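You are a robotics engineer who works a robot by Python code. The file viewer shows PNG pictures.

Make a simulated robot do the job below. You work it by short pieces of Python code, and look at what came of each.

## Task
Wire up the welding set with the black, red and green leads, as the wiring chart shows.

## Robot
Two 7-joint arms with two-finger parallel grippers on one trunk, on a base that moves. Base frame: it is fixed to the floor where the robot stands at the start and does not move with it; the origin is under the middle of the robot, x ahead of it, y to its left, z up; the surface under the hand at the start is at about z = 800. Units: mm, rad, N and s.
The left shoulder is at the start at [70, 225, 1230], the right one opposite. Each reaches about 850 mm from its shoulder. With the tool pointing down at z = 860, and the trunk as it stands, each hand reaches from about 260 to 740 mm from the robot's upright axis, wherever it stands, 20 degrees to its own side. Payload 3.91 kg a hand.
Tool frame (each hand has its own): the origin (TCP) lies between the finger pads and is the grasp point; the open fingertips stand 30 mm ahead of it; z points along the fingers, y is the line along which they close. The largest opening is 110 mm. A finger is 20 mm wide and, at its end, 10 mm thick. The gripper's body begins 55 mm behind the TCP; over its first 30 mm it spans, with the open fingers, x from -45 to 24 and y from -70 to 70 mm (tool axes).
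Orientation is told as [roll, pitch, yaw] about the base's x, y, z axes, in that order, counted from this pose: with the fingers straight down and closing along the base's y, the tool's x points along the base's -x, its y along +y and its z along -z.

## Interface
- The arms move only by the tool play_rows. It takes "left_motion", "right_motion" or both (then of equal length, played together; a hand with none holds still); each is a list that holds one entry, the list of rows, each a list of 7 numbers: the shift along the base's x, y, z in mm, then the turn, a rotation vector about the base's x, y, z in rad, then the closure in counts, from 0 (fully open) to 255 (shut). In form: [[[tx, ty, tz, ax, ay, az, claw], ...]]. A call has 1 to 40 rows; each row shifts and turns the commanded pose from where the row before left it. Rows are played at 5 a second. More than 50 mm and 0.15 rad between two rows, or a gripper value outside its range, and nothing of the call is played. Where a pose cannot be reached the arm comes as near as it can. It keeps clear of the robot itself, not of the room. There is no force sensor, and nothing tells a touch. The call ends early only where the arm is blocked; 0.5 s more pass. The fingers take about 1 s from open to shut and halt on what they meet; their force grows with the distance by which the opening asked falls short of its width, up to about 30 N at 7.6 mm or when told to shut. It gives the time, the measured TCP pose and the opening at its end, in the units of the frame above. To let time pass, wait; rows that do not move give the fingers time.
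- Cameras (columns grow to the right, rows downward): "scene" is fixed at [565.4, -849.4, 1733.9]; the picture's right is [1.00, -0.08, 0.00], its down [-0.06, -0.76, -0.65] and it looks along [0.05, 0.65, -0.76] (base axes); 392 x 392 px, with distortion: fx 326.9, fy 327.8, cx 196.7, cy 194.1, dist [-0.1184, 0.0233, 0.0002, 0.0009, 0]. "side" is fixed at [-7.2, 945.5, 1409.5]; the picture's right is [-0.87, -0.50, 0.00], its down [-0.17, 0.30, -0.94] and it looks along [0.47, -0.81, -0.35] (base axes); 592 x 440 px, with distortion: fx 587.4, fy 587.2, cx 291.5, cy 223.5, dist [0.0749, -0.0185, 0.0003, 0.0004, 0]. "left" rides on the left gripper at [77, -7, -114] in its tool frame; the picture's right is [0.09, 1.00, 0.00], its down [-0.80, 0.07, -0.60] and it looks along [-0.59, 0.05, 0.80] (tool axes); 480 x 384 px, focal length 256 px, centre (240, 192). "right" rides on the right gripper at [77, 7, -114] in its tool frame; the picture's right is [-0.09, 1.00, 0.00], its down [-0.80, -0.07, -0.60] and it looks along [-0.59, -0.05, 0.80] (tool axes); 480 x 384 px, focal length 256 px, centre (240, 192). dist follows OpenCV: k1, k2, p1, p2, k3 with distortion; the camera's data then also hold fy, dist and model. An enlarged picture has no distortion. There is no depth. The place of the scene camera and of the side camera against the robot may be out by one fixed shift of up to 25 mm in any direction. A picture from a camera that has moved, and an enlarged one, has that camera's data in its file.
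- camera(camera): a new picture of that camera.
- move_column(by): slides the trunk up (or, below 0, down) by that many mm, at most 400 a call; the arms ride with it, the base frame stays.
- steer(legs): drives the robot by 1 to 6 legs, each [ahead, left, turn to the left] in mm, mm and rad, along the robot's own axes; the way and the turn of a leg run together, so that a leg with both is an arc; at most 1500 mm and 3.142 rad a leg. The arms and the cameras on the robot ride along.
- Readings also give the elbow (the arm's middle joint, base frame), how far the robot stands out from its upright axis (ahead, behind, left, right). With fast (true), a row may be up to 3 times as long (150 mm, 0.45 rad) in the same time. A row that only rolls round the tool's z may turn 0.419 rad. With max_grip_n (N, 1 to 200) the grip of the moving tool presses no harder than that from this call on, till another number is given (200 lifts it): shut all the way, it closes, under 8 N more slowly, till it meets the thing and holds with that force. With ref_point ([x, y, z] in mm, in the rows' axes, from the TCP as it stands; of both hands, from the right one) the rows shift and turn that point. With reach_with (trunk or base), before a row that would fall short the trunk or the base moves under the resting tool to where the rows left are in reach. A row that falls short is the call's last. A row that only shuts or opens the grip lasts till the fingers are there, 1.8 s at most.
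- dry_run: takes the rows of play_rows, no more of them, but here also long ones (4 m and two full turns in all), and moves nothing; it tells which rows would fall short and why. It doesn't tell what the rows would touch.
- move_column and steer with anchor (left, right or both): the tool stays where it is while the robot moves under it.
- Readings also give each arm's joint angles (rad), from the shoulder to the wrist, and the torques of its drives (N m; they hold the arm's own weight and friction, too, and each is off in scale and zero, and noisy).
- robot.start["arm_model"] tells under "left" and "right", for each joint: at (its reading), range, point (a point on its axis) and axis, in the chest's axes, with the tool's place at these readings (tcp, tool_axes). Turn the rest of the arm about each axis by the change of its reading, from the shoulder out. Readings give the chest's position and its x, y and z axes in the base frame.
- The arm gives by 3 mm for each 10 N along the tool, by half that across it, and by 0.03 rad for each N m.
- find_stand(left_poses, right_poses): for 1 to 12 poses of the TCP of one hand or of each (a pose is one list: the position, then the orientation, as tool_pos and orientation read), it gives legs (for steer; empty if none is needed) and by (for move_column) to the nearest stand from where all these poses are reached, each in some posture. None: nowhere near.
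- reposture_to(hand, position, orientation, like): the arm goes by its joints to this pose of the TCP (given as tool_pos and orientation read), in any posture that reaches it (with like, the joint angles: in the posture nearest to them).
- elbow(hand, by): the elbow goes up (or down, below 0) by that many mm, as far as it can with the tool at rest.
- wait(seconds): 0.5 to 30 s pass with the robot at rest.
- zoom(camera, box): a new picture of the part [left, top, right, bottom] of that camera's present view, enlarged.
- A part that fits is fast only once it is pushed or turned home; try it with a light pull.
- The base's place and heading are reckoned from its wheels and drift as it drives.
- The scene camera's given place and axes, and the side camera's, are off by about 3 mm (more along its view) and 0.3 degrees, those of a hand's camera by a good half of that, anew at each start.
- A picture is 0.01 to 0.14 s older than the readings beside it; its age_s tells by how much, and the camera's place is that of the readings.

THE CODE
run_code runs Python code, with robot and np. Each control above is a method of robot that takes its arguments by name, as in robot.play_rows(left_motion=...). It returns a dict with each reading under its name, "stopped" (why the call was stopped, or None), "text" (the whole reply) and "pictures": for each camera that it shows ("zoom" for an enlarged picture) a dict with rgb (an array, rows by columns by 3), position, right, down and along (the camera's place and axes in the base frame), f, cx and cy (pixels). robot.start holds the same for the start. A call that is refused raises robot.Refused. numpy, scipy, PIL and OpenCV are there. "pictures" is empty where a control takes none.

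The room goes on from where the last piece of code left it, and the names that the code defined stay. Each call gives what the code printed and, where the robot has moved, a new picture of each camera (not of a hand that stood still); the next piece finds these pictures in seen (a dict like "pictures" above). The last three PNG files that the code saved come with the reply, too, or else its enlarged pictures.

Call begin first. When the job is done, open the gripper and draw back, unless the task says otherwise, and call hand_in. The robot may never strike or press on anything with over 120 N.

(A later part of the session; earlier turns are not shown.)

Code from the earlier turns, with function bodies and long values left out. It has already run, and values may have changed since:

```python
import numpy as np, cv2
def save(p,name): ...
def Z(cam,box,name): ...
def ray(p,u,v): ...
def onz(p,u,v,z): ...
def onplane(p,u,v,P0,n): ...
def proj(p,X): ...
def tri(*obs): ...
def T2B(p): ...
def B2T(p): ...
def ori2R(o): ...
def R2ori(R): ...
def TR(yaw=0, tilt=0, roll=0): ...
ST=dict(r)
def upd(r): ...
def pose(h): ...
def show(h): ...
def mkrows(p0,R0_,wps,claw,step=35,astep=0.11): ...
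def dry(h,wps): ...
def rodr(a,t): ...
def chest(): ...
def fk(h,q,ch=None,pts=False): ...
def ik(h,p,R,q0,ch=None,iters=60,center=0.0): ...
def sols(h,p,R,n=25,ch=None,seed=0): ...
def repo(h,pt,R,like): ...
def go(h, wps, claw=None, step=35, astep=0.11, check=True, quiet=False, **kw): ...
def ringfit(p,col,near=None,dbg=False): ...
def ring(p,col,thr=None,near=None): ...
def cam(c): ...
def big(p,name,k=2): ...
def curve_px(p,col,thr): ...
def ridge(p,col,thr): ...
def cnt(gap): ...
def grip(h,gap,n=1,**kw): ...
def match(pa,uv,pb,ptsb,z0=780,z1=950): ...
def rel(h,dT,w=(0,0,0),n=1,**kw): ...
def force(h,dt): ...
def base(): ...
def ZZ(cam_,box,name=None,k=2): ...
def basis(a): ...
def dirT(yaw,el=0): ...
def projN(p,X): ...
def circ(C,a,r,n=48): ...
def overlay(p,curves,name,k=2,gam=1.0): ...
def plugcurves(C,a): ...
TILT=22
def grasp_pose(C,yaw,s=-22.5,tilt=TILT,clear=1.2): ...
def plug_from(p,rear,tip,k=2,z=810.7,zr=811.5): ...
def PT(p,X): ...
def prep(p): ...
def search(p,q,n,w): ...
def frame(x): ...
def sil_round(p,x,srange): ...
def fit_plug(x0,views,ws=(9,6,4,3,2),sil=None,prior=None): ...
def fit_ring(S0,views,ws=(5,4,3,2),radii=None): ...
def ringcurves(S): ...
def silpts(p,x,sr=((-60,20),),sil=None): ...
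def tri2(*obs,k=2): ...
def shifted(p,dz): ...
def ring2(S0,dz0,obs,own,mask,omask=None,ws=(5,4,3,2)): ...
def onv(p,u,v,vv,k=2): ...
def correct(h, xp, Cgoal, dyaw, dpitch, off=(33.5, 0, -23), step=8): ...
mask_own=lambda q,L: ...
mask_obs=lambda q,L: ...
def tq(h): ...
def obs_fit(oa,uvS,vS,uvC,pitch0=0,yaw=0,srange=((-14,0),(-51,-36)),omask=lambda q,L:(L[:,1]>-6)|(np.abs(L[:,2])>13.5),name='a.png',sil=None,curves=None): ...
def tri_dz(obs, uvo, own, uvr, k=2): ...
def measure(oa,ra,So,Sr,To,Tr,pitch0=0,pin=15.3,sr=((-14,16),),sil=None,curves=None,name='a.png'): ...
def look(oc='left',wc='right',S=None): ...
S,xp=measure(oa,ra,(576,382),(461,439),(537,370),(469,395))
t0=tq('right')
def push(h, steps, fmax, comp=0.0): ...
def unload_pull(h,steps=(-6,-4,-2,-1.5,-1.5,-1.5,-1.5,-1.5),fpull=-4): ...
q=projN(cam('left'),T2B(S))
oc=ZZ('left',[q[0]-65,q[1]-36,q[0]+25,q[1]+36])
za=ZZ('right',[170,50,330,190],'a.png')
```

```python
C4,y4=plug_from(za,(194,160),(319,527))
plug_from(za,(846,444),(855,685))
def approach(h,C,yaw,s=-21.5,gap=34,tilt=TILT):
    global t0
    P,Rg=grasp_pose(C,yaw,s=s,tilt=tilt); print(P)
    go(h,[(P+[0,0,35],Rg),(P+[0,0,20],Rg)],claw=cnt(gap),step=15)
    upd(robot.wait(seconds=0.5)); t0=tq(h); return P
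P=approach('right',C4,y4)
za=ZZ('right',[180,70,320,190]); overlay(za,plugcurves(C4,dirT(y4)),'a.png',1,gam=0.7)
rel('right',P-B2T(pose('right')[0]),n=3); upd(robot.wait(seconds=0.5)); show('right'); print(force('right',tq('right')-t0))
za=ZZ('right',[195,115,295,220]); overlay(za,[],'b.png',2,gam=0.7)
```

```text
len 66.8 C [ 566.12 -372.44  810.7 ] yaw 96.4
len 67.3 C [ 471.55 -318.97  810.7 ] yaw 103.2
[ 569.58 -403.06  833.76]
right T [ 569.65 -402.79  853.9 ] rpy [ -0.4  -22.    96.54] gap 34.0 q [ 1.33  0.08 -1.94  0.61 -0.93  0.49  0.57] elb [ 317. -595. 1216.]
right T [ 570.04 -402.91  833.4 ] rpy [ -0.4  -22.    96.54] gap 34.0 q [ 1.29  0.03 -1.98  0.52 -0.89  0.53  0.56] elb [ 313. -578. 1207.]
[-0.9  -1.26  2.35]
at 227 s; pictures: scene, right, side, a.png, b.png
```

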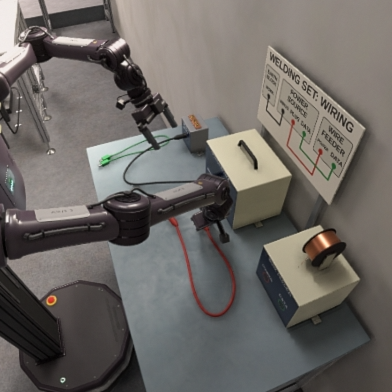

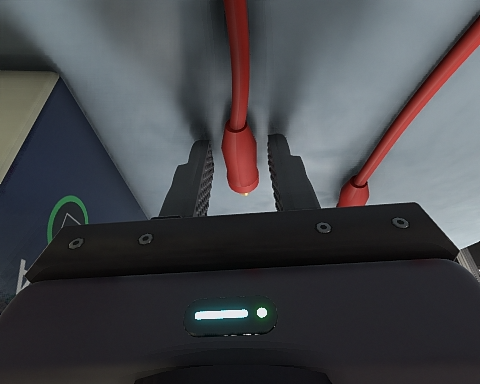

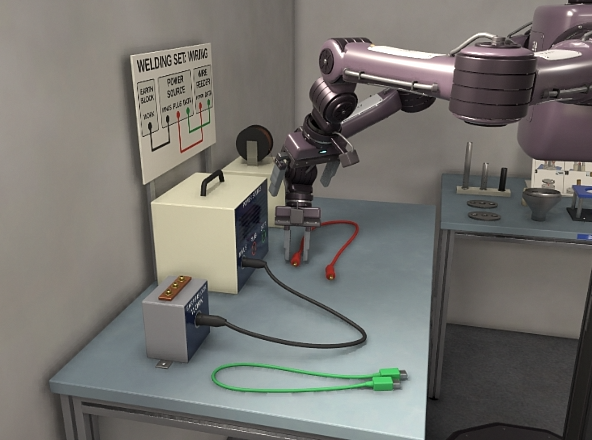

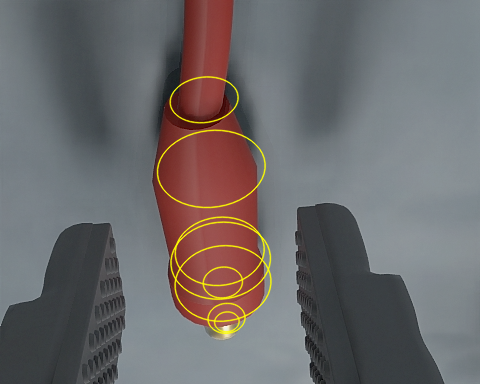

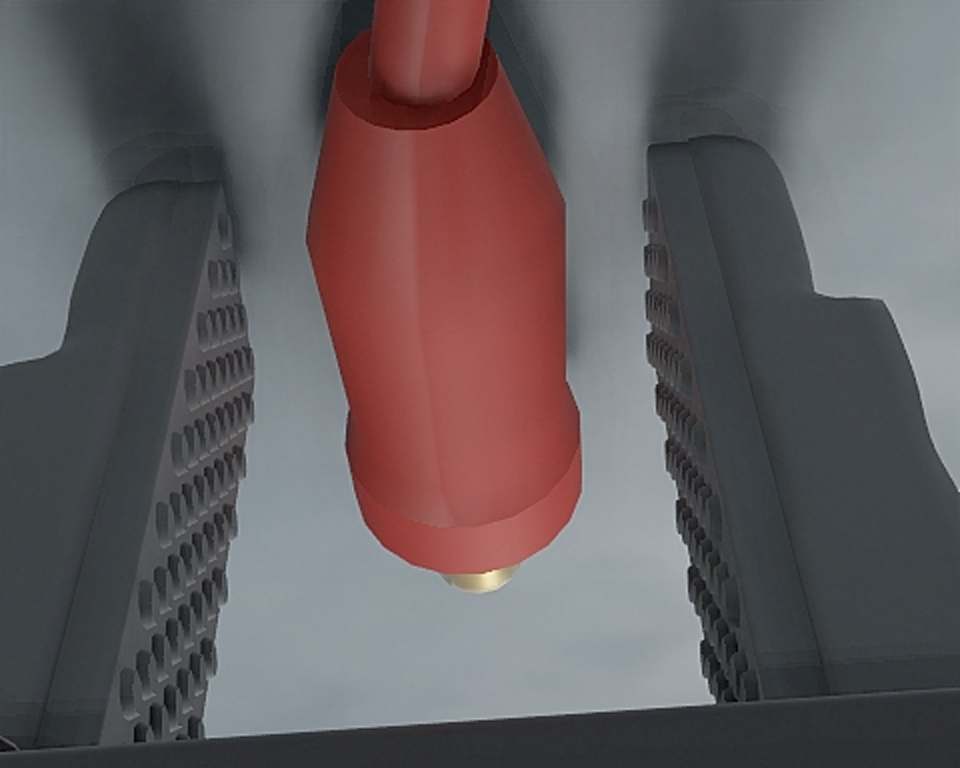

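```python
grip('right',0)
rel('right',[-8,0,45],n=4)
go('right',[([555,-480,895],TR(68,TILT)),([550,-570,895],TR(38,TILT))],step=12,astep=0.06)
b=Z('scene',[100,170,290,360],'b.png')
```

```text
right gap 20.1
right T [ 550.77 -568.66  895.4 ] rpy [  0.4  -21.72  38.1 ] gap 20.1 q [ 1.24  0.78 -1.57  1.39 -0.91 -0.14  1.42] elb [ 244. -787. 1223.]
at 234 s; pictures: scene, right, side, b.png
```

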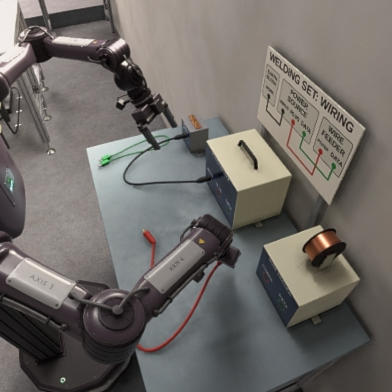

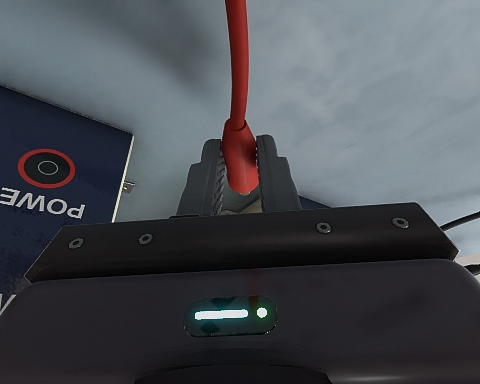

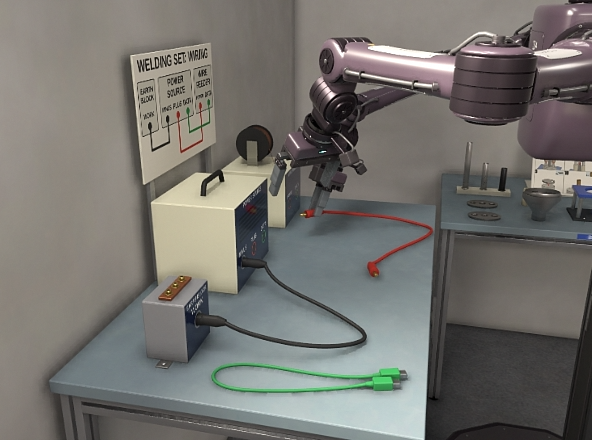

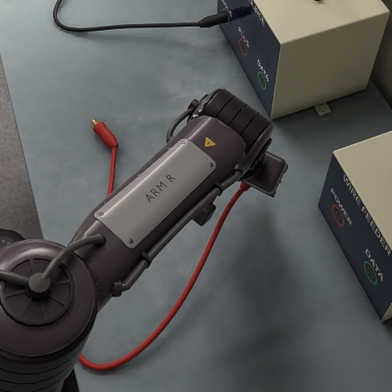

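```python
go('right',[([565,-620,892],TR(20,TILT))],step=12,astep=0.06)
b=Z('side',[280,180,450,310],'a.png')
go('right',[([570,-660,886],TR(0,21))],step=12,astep=0.06)
upd(robot.steer(legs=[[0,-170,0]],anchor='right')); print(base()); show('right')
b=Z('side',[280,180,450,310],'b.png')
```

```text
right T [ 565.07 -619.31  892.8 ] rpy [  0.   -22.12  19.54] gap 20.1 q [ 1.21  0.83 -1.54  1.37 -0.89 -0.24  1.65] elb [ 231. -799. 1221.]
right T [ 569.13 -659.1   886.  ] rpy [ -0.46 -21.08   0.52] gap 20.1 q [ 1.17  0.83 -1.49  1.31 -0.94 -0.35  1.91] elb [ 230. -798. 1216.]
(array([ -44.6, -538.2]), 0.003, 1294.2)
right T [ 570.73 -660.41  884.6 ] rpy [ -0.34 -21.03   0.57] gap 20.1 q [ 1.19  0.47 -1.5   1.26 -1.05 -0.53  2.19] elb [ 285. -879. 1196.]
at 241 s; pictures: scene, right, left, side, a.png, b.png
```

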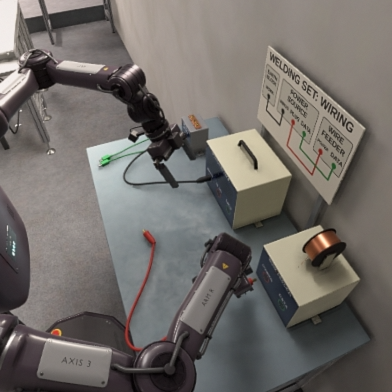

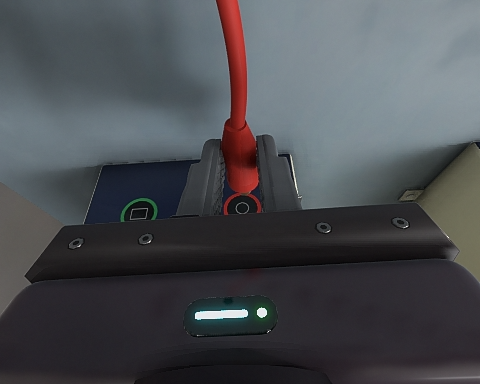

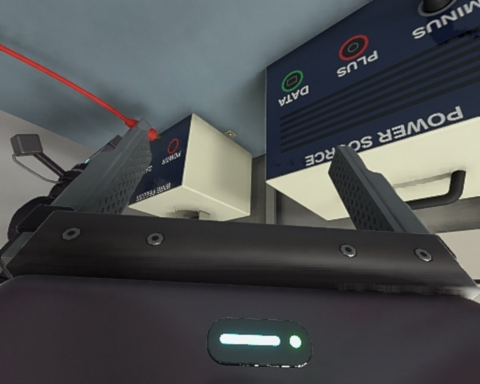

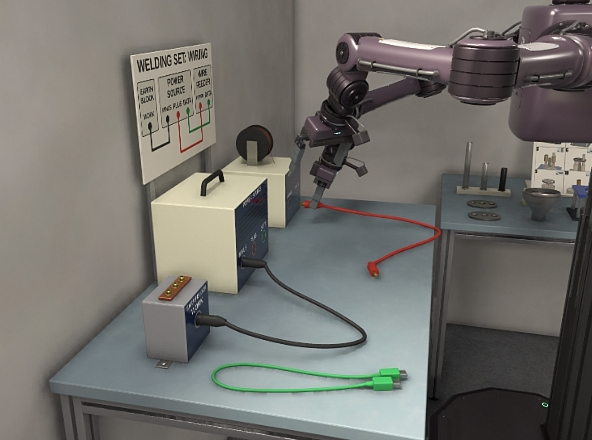

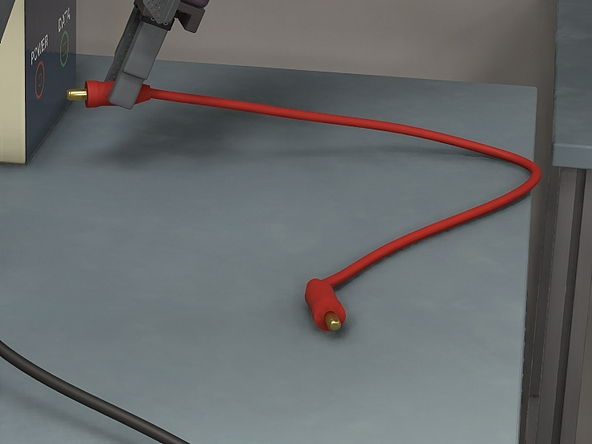

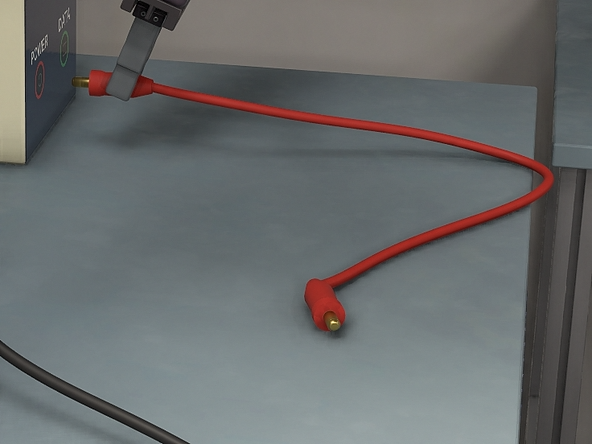

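```python
tgt=np.array([638,-661,856.])
Po=tgt-dirT(-66)*145+[0,0,24]; print(Po)
go('left',[([530,-440,990],TR(-62,42)),(Po,TR(-66,44))],claw=0,step=25)
upd(robot.wait(seconds=0.5))
oa=ZZ('left',[165,145,275,225]); overlay(oa,[],'a.png',gam=0.6)
ra=ZZ('right',[195,115,295,220]); overlay(ra,[],'b.png',gam=0.55)
```

```text
[ 579.02 -528.54  880.  ]
left T [ 579.07 -528.75  880.7 ] rpy [  0.   -43.83 -66.18] gap 110.0 q [ 1.19  0.43 -1.68  1.14 -0.51  0.16  1.08] elb [ 286. -199. 1187.]
at 245 s; pictures: scene, left, side, a.png, b.png
```

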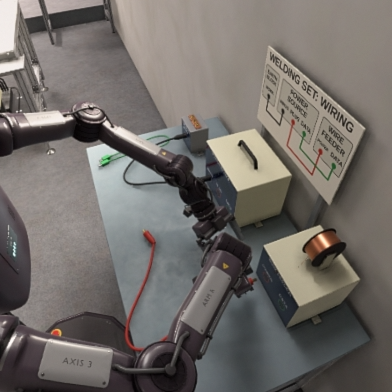

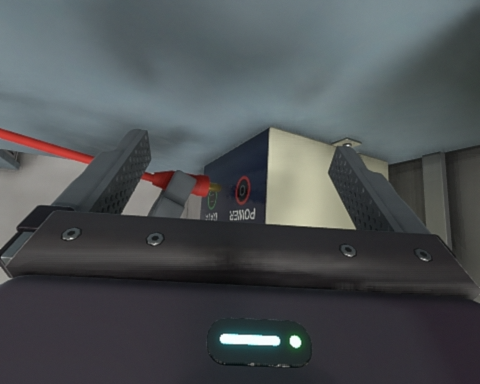

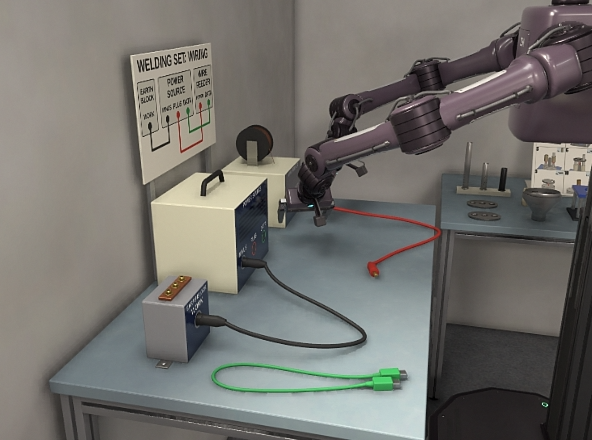

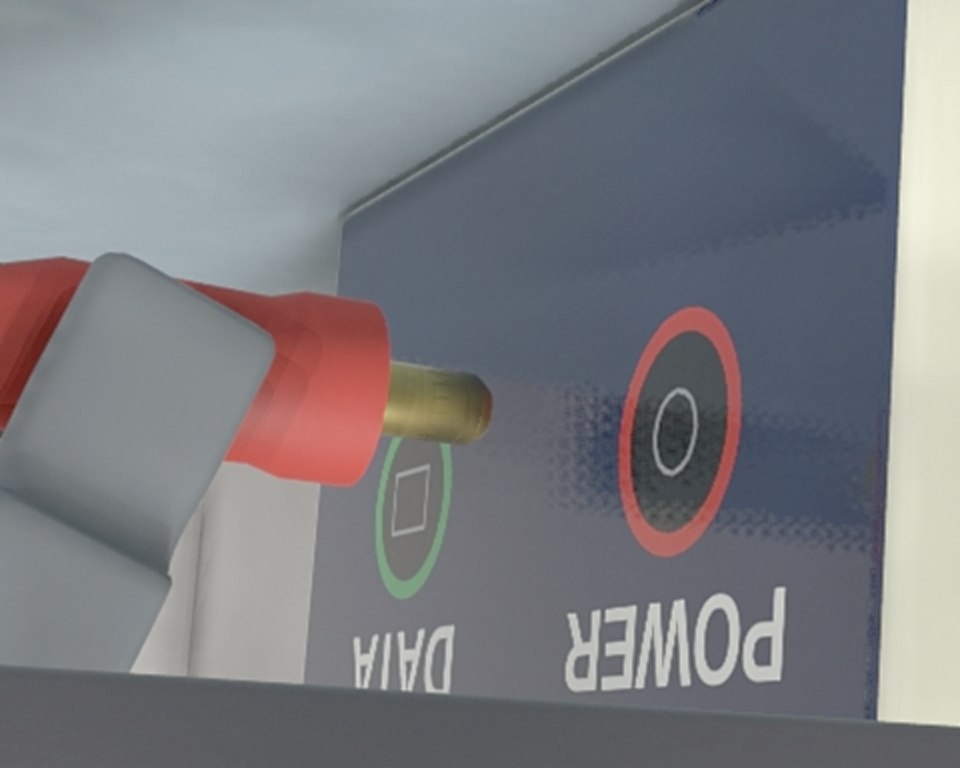

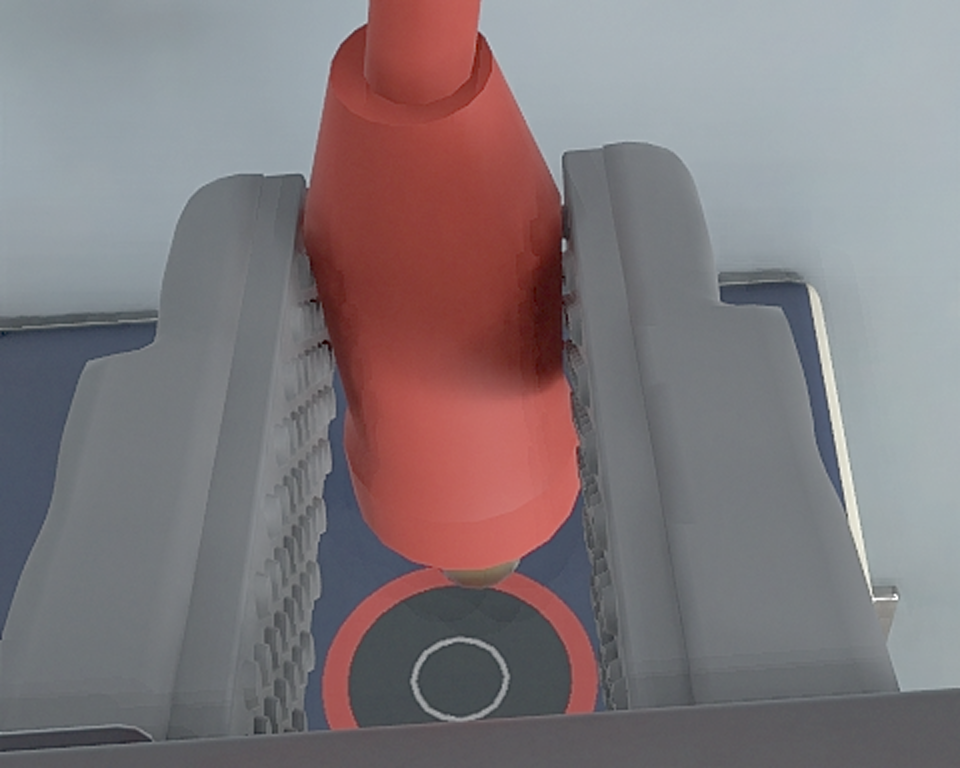

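```python
S,xp=measure(oa,ra,(675.5,431.5),(461,679),(479,410),(479,561),name='c.png')
xg=correct('right',xp,S-[20,0,0],-0.6,0.3-xp[4],off=(38,0,-23))
oa,ra=look(S=S)
```

```text
plug [ 609.27 -661.41  863.38    0.     -0.32] n [99] med 0.36
S [ 653.89 -665.23  861.26] dz 7.8 7.3 picked tip-S [-29.68   3.82   1.85] fit tip-S [-29.32   3.82   2.03] pitch -0.32
right T [ 593.4  -663.79  884.  ] rpy [ -0.52 -21.54   0.06] gap 20.1 q [ 1.21  0.42 -1.49  1.15 -1.03 -0.5   2.13] elb [ 293. -867. 1192.]
at 247 s; pictures: scene, right, side, c.png, a.png, b.png
```

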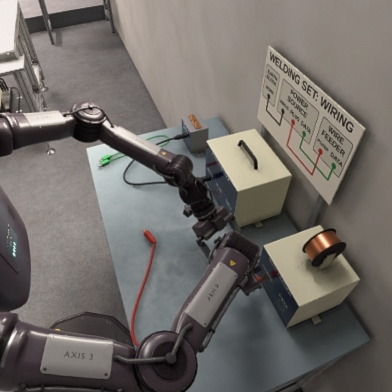

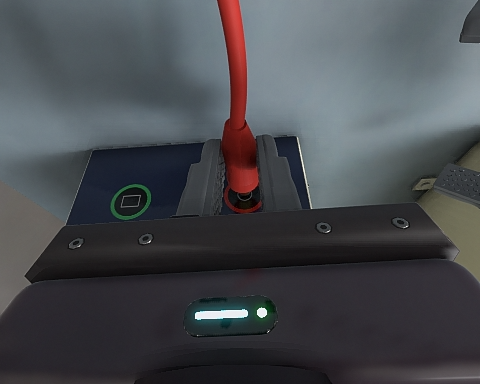

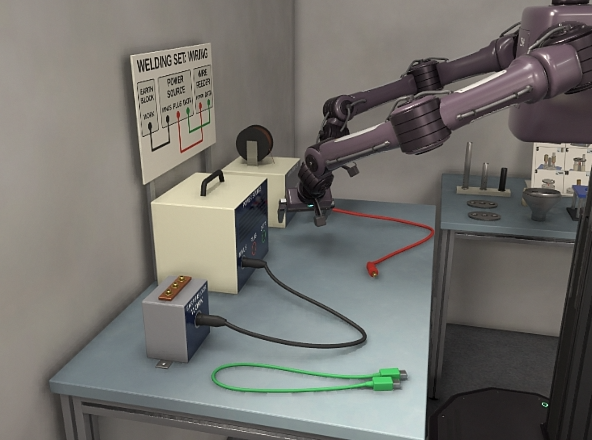

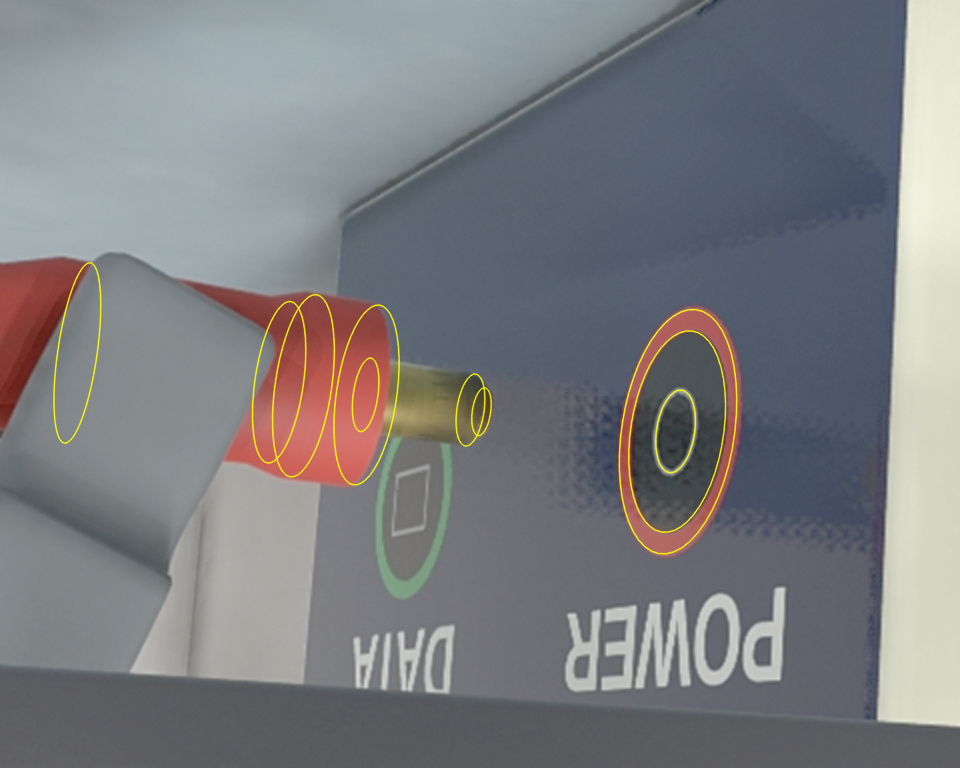

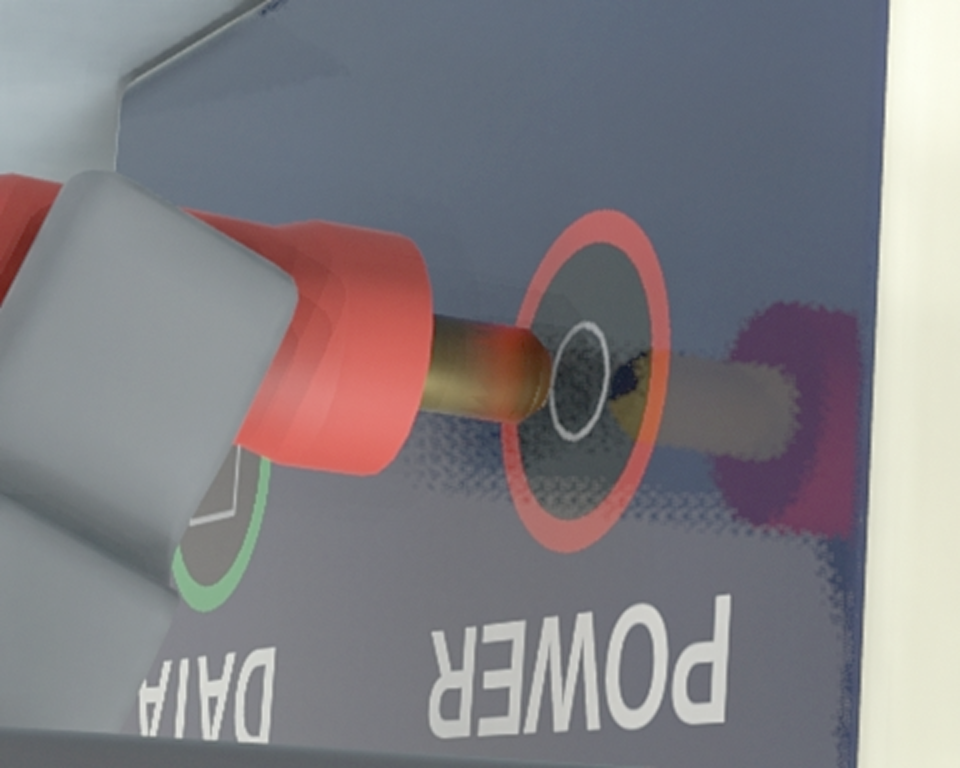

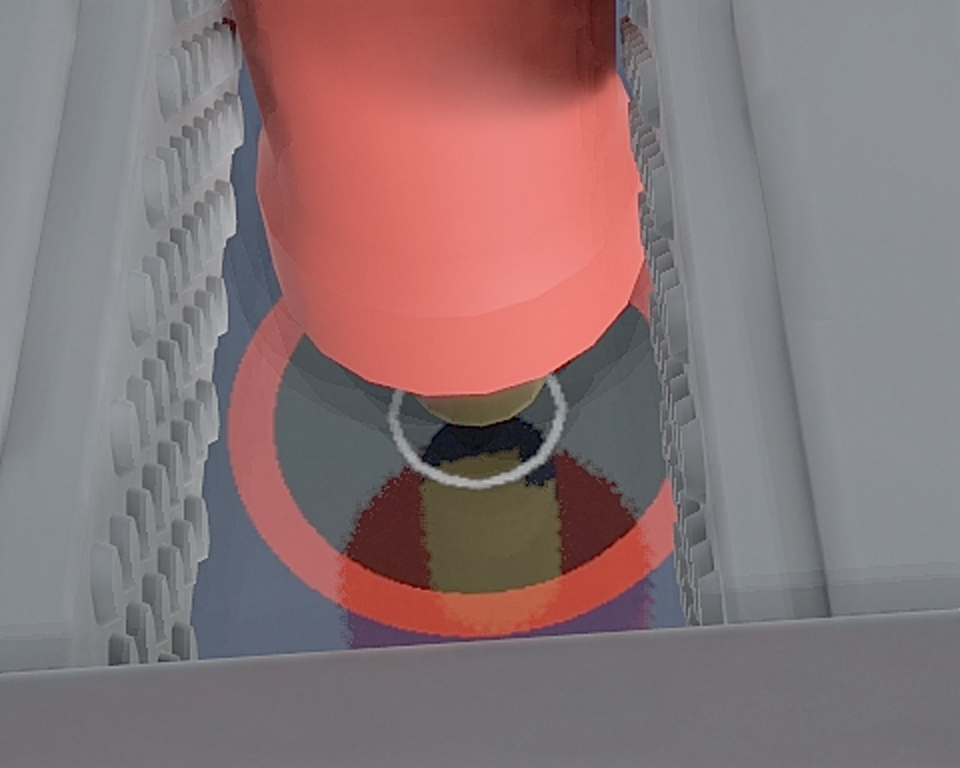

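```python
S,xp=measure(oa,ra,(580,381),(478,413),(535,377),(480,379),name='c.png')
e=S-(xp[:3]+15.3*dirT(*xp[3:5]))
rel('right',[2,e[1],e[2]],n=2); upd(robot.wait(seconds=0.5)); t0=tq('right')
push('right',[4,4,4,4,3],13)
oa,ra=look(S=S)
```

```text
plug [ 634.68 -665.97  861.16    0.      0.83] n [85] med 0.3
S [ 654.9  -666.43  860.71] dz 6.7 6.5 picked tip-S [-5.11  0.46  0.37] fit tip-S [-4.92  0.46  0.68] pitch 0.83
[ 602.01 -663.94  882.2 ] [ -0.52 -21.54   0.06] [ 1.65  0.51 -0.24]
[ 602.52 -663.98  882.5 ] [ -0.52 -21.43   0.34] [ 6.99  0.87 -1.53]
[ 607.67 -663.84  882.8 ] [ -0.63 -21.43   0.06] [4.18 0.36 0.1 ]
[ 608.64 -664.44  883.  ] [ -0.57 -21.31   0.17] [10.86  1.79 -4.65]
[ 609.19 -664.71  881.8 ] [ -0.74 -21.14   0.34] [14.68  1.61 -4.73]
at 251 s; pictures: scene, right, side, c.png, a.png, b.png
```

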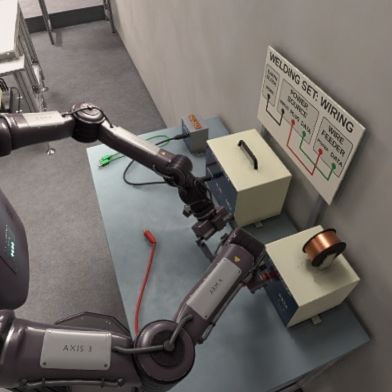

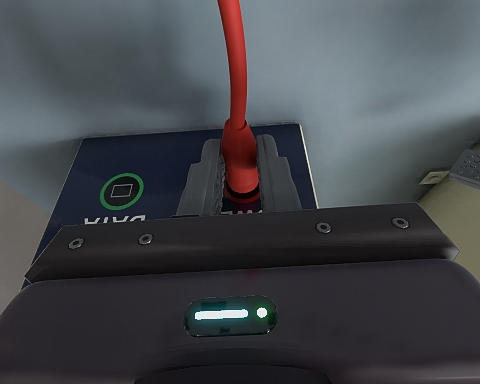

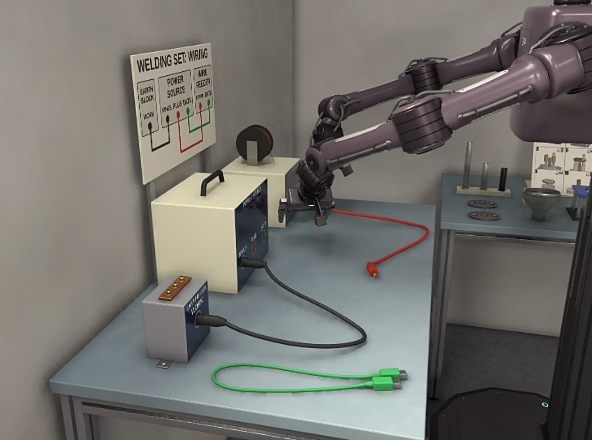

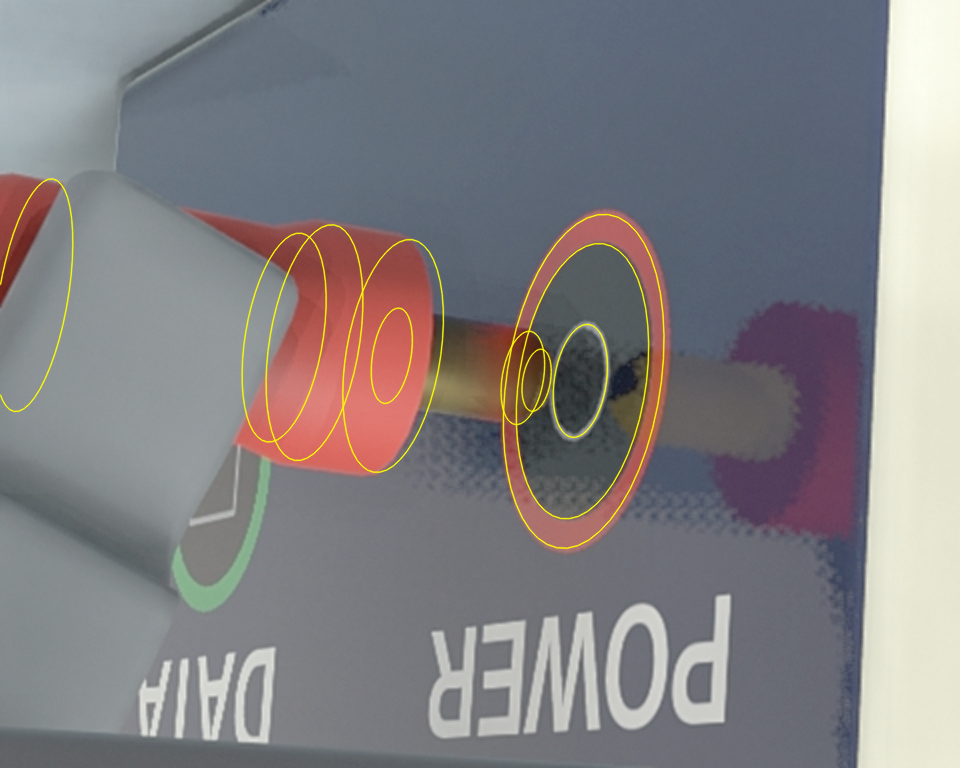

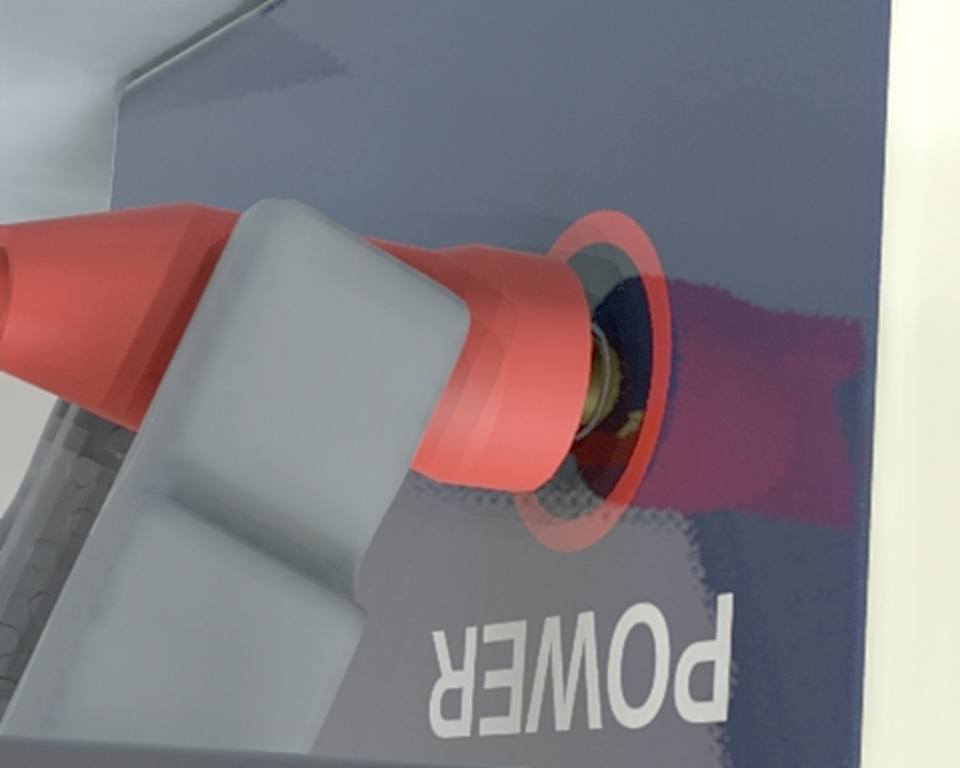

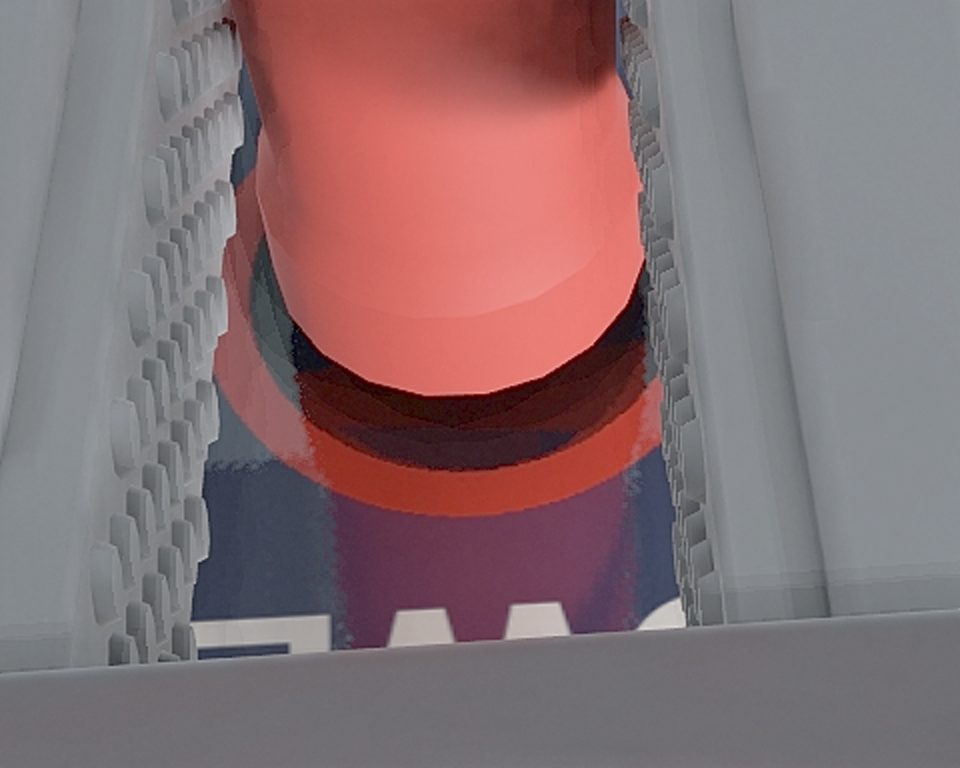

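```python
rel('right',[2,0,-0.2],np.radians([0,-0.4,0]),n=2)
push('right',[2,2,2,2,2,2],29)
oa,ra=look(S=S)
```

```text
[ 614.15 -665.55  882.1 ] [ -0.46 -21.89   0.11] [15.52  2.15 -5.25]
[ 614.28 -665.49  882.3 ] [ -0.52 -21.66   0.06] [19.8   1.8  -3.54]
[ 614.47 -665.54  882.6 ] [ -0.4  -21.37   0.06] [24.3   2.2  -6.26]
[ 614.57 -665.57  882.6 ] [ -0.4  -21.2    0.06] [28.14  2.05 -6.57]
[ 614.55 -663.17  882.2 ] [ -0.63 -20.86   0.11] [32.83  2.76 -7.22]
at 255 s; pictures: scene, right, side, a.png, b.png
```

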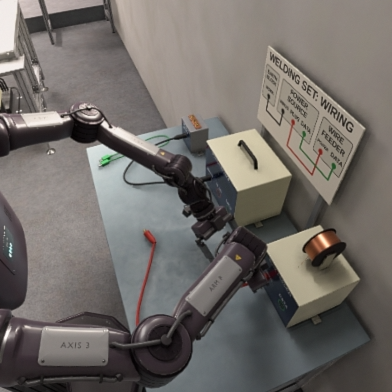

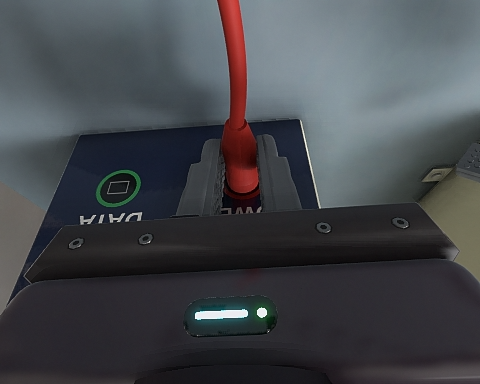

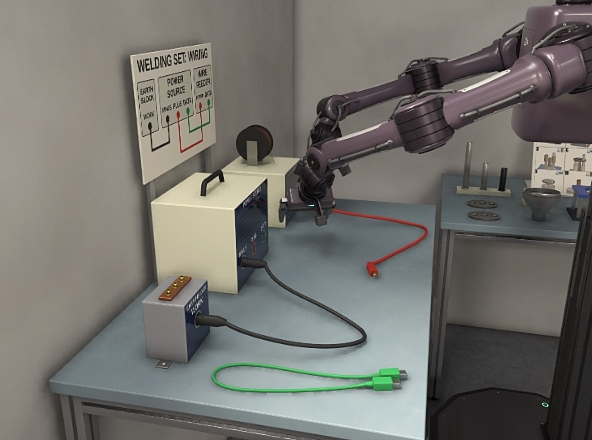

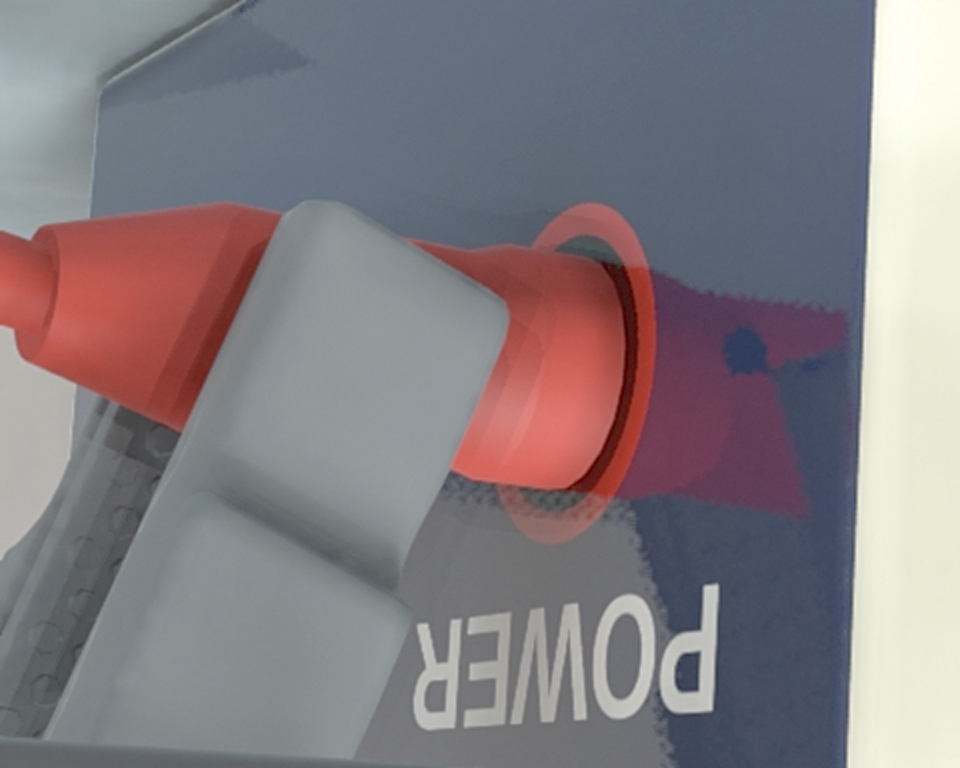

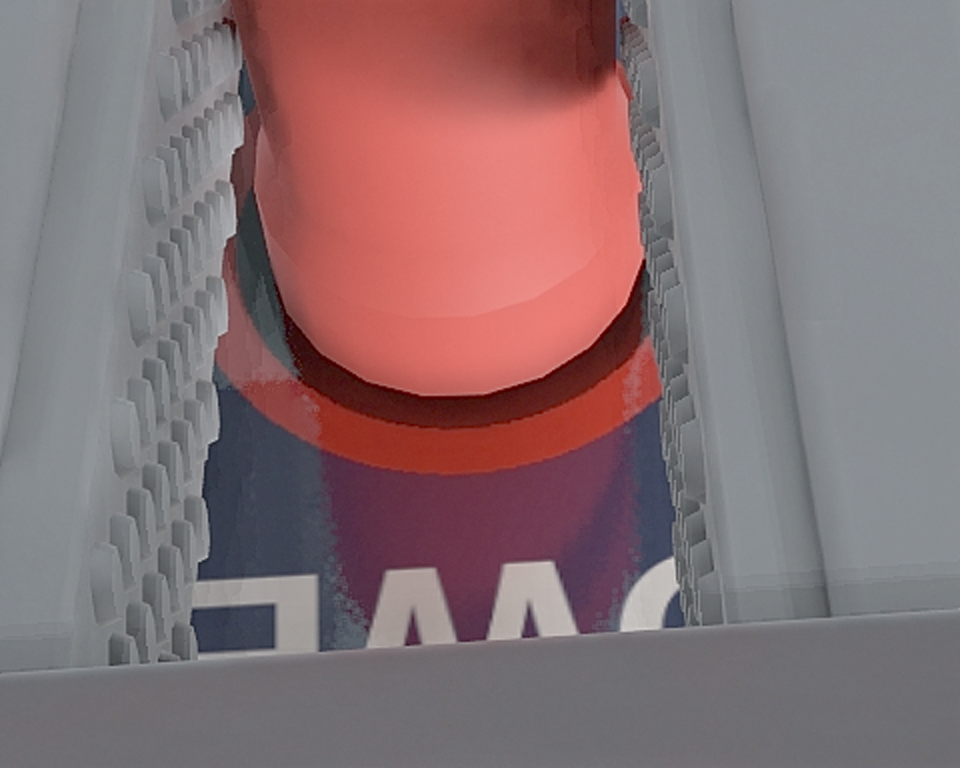

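```python
unload_pull('right',steps=(-6,-4,-2,-2,-1.5,-1.5,-1.5,-1.5))
rel('right',[3,0,0],n=2); print(force('right',tq('right')-t0))
grip('right',36)
rel('right',[-20,0,50],n=4); rel('right',[-50,-30,40],n=3); show('right')
q=projN(cam('left'),T2B(S)); oc=ZZ('left',[q[0]-65,q[1]-36,q[0]+25,q[1]+36]); overlay(oc,[],'b.png',1,gam=0.6)
go('left',[([530,-440,990],TR(-62,42)),([470,-330,1080],TR(-45,30))],step=30)
b=Z('side',[280,180,450,310],'a.png')
```

```text
[ 614.61 -662.97  882.1 ] [23.7   1.54 -6.47]
[ 614.38 -663.01  881.8 ] [ 9.74  1.38 -1.98]
[ 614.93 -665.05  882.9 ] [2.59 0.12 0.28]
[ 614.8  -665.12  882.8 ] [ 2.25 -0.74 -0.67]
[ 614.61 -665.06  882.6 ] [-5.7  -0.6   1.65]
[2.87 0.13 0.04]
right gap 36.2
right T [ 545.46 -694.64  972.2 ] rpy [ -0.17 -22.    -0.17] gap 36.2 q [ 1.29  0.65 -1.4   1.55 -1.29 -0.52  2.35] elb [ 270. -924. 1227.]
left T [ 468.15 -330.69 1077.1 ] rpy [ -0.23 -30.19 -44.86] gap 110.0 q [ 1.54  1.18 -1.5   2.   -1.09 -0.01  1.61] elb [ 163.  -41. 1293.]
at 265 s; pictures: scene, right, left, side, b.png, a.png
```

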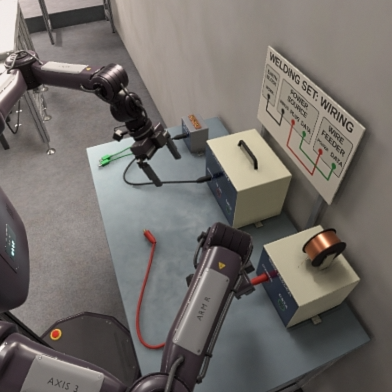

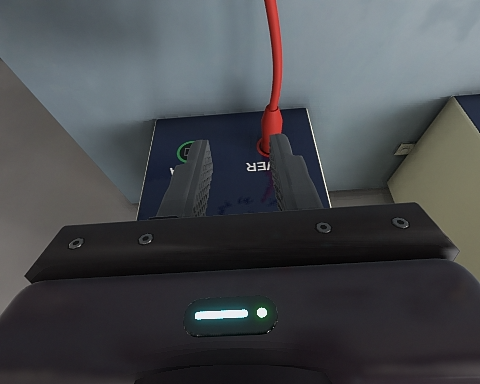

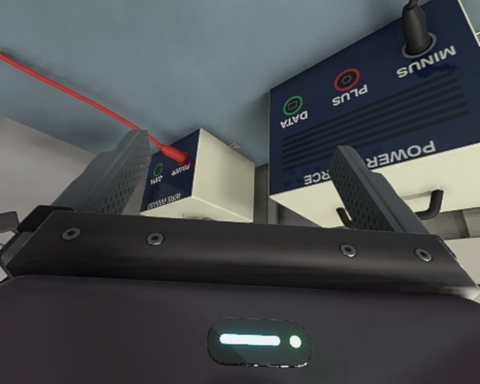

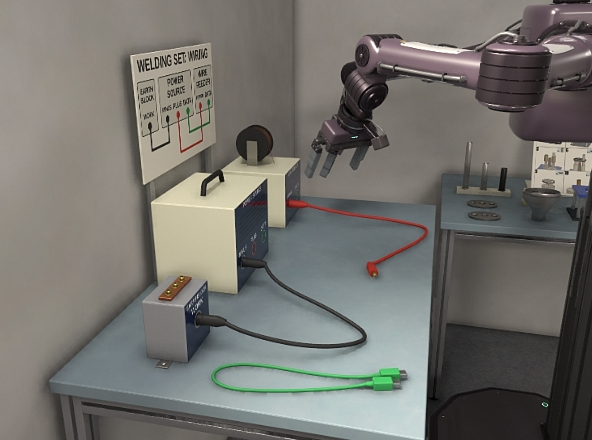

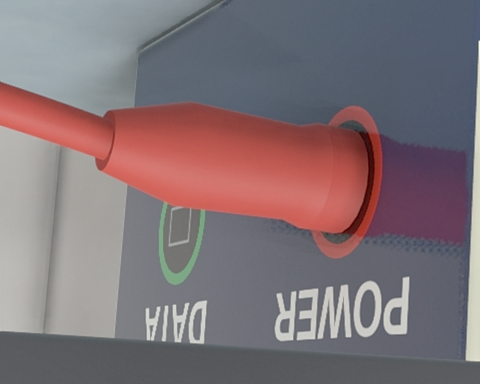

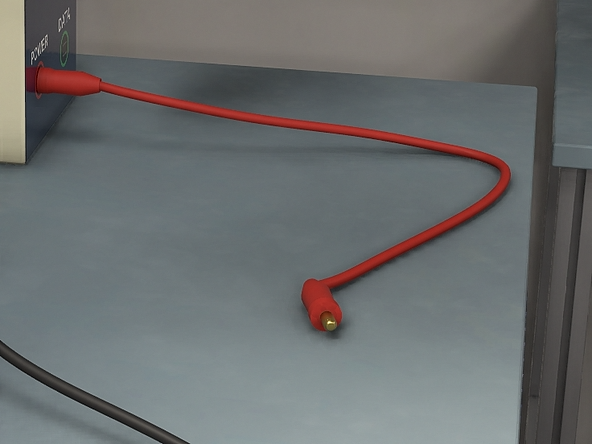

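```python
go('right',[([430,-720,1000],TR(60,22))])
upd(robot.steer(legs=[[-15,310,0]])); print(base()); show('left')
go('right',[([372,-410,885],TR(103,TILT))],claw=cnt(38))
upd(robot.wait(seconds=0.5))
za=ZZ('right',[170,50,330,190],'a.png')
```

```text
right T [ 428.04 -720.66  998.4 ] rpy [  0.23 -22.12  59.87] gap 36.2 q [ 1.24  1.09 -1.35  1.97 -1.18 -0.09  1.34] elb [  183. -1016.  1251.]
(array([ -56.7, -224.1]), 0.001, 1296.2)
left T [ 450.99  -20.02 1077.4 ] rpy [ -0.17 -30.19 -45.09] gap 110.0 q [ 1.54  1.17 -1.5   2.   -1.09 -0.01  1.6 ] elb [ 147.  269. 1294.]
right T [ 374.15 -411.42  884.4 ] rpy [ -0.23 -22.23 103.25] gap 38.2 q [ 1.12  0.96 -1.52  1.71 -1.1   0.05  0.44] elb [ 183. -686. 1214.]
at 273 s; pictures: scene, right, left, side, a.png
```

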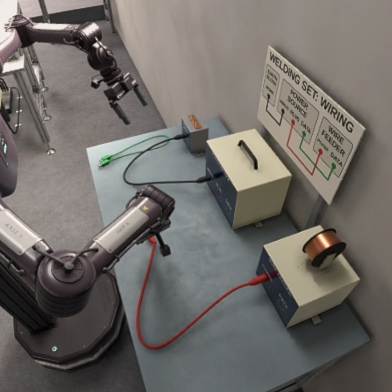

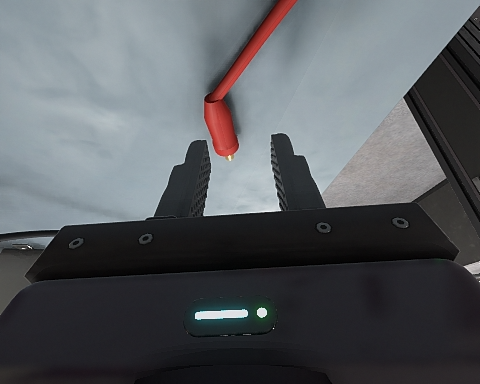

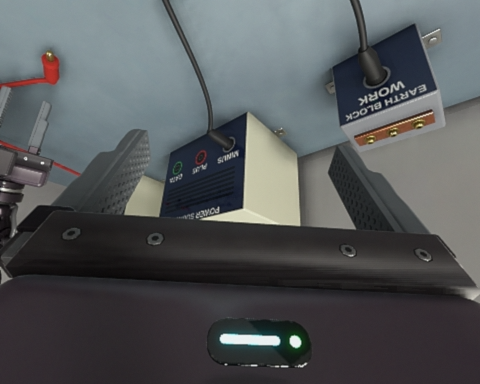

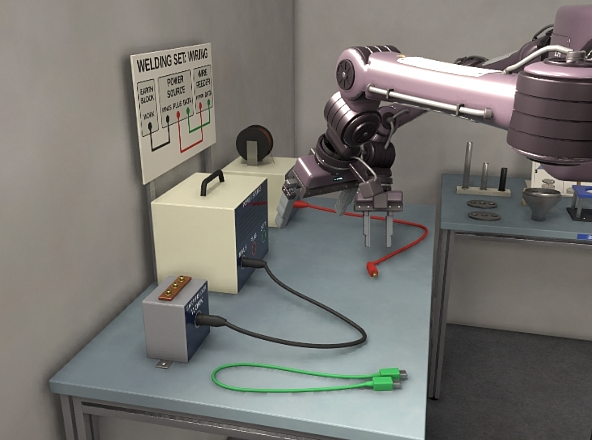

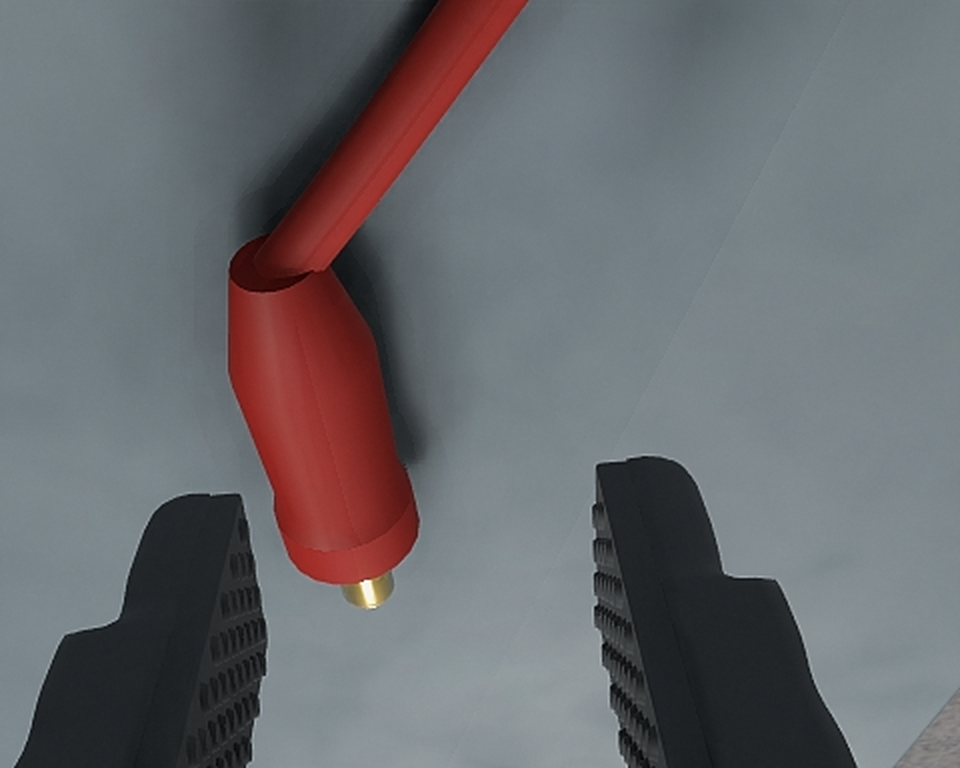

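```python
C5,y5=plug_from(za,(277,263),(370,590))
P=approach('right',C5,y5)
rel('right',P-B2T(pose('right')[0]),n=3); upd(robot.wait(seconds=0.5)); show('right'); print(force('right',tq('right')-t0))
za=ZZ('right',[195,115,295,220]); overlay(za,[],'b.png',2,gam=0.7)
```

```text
len 67.0 C [ 374.62 -360.1   810.7 ] yaw 106.6
[ 383.44 -389.62  833.76]
right T [ 382.05 -388.62  853.8 ] rpy [  0.06 -21.94 106.51] gap 33.9 q [ 1.11  0.84 -1.57  1.58 -1.07  0.05  0.38] elb [ 207. -661. 1203.]
right T [ 383.66 -391.29  834.8 ] rpy [ -0.11 -21.94 106.46] gap 33.9 q [ 1.08  0.82 -1.59  1.53 -1.03  0.05  0.34] elb [ 204. -653. 1195.]
[ 0.72 -0.59 -0.63]
at 276 s; pictures: scene, right, side, b.png
```

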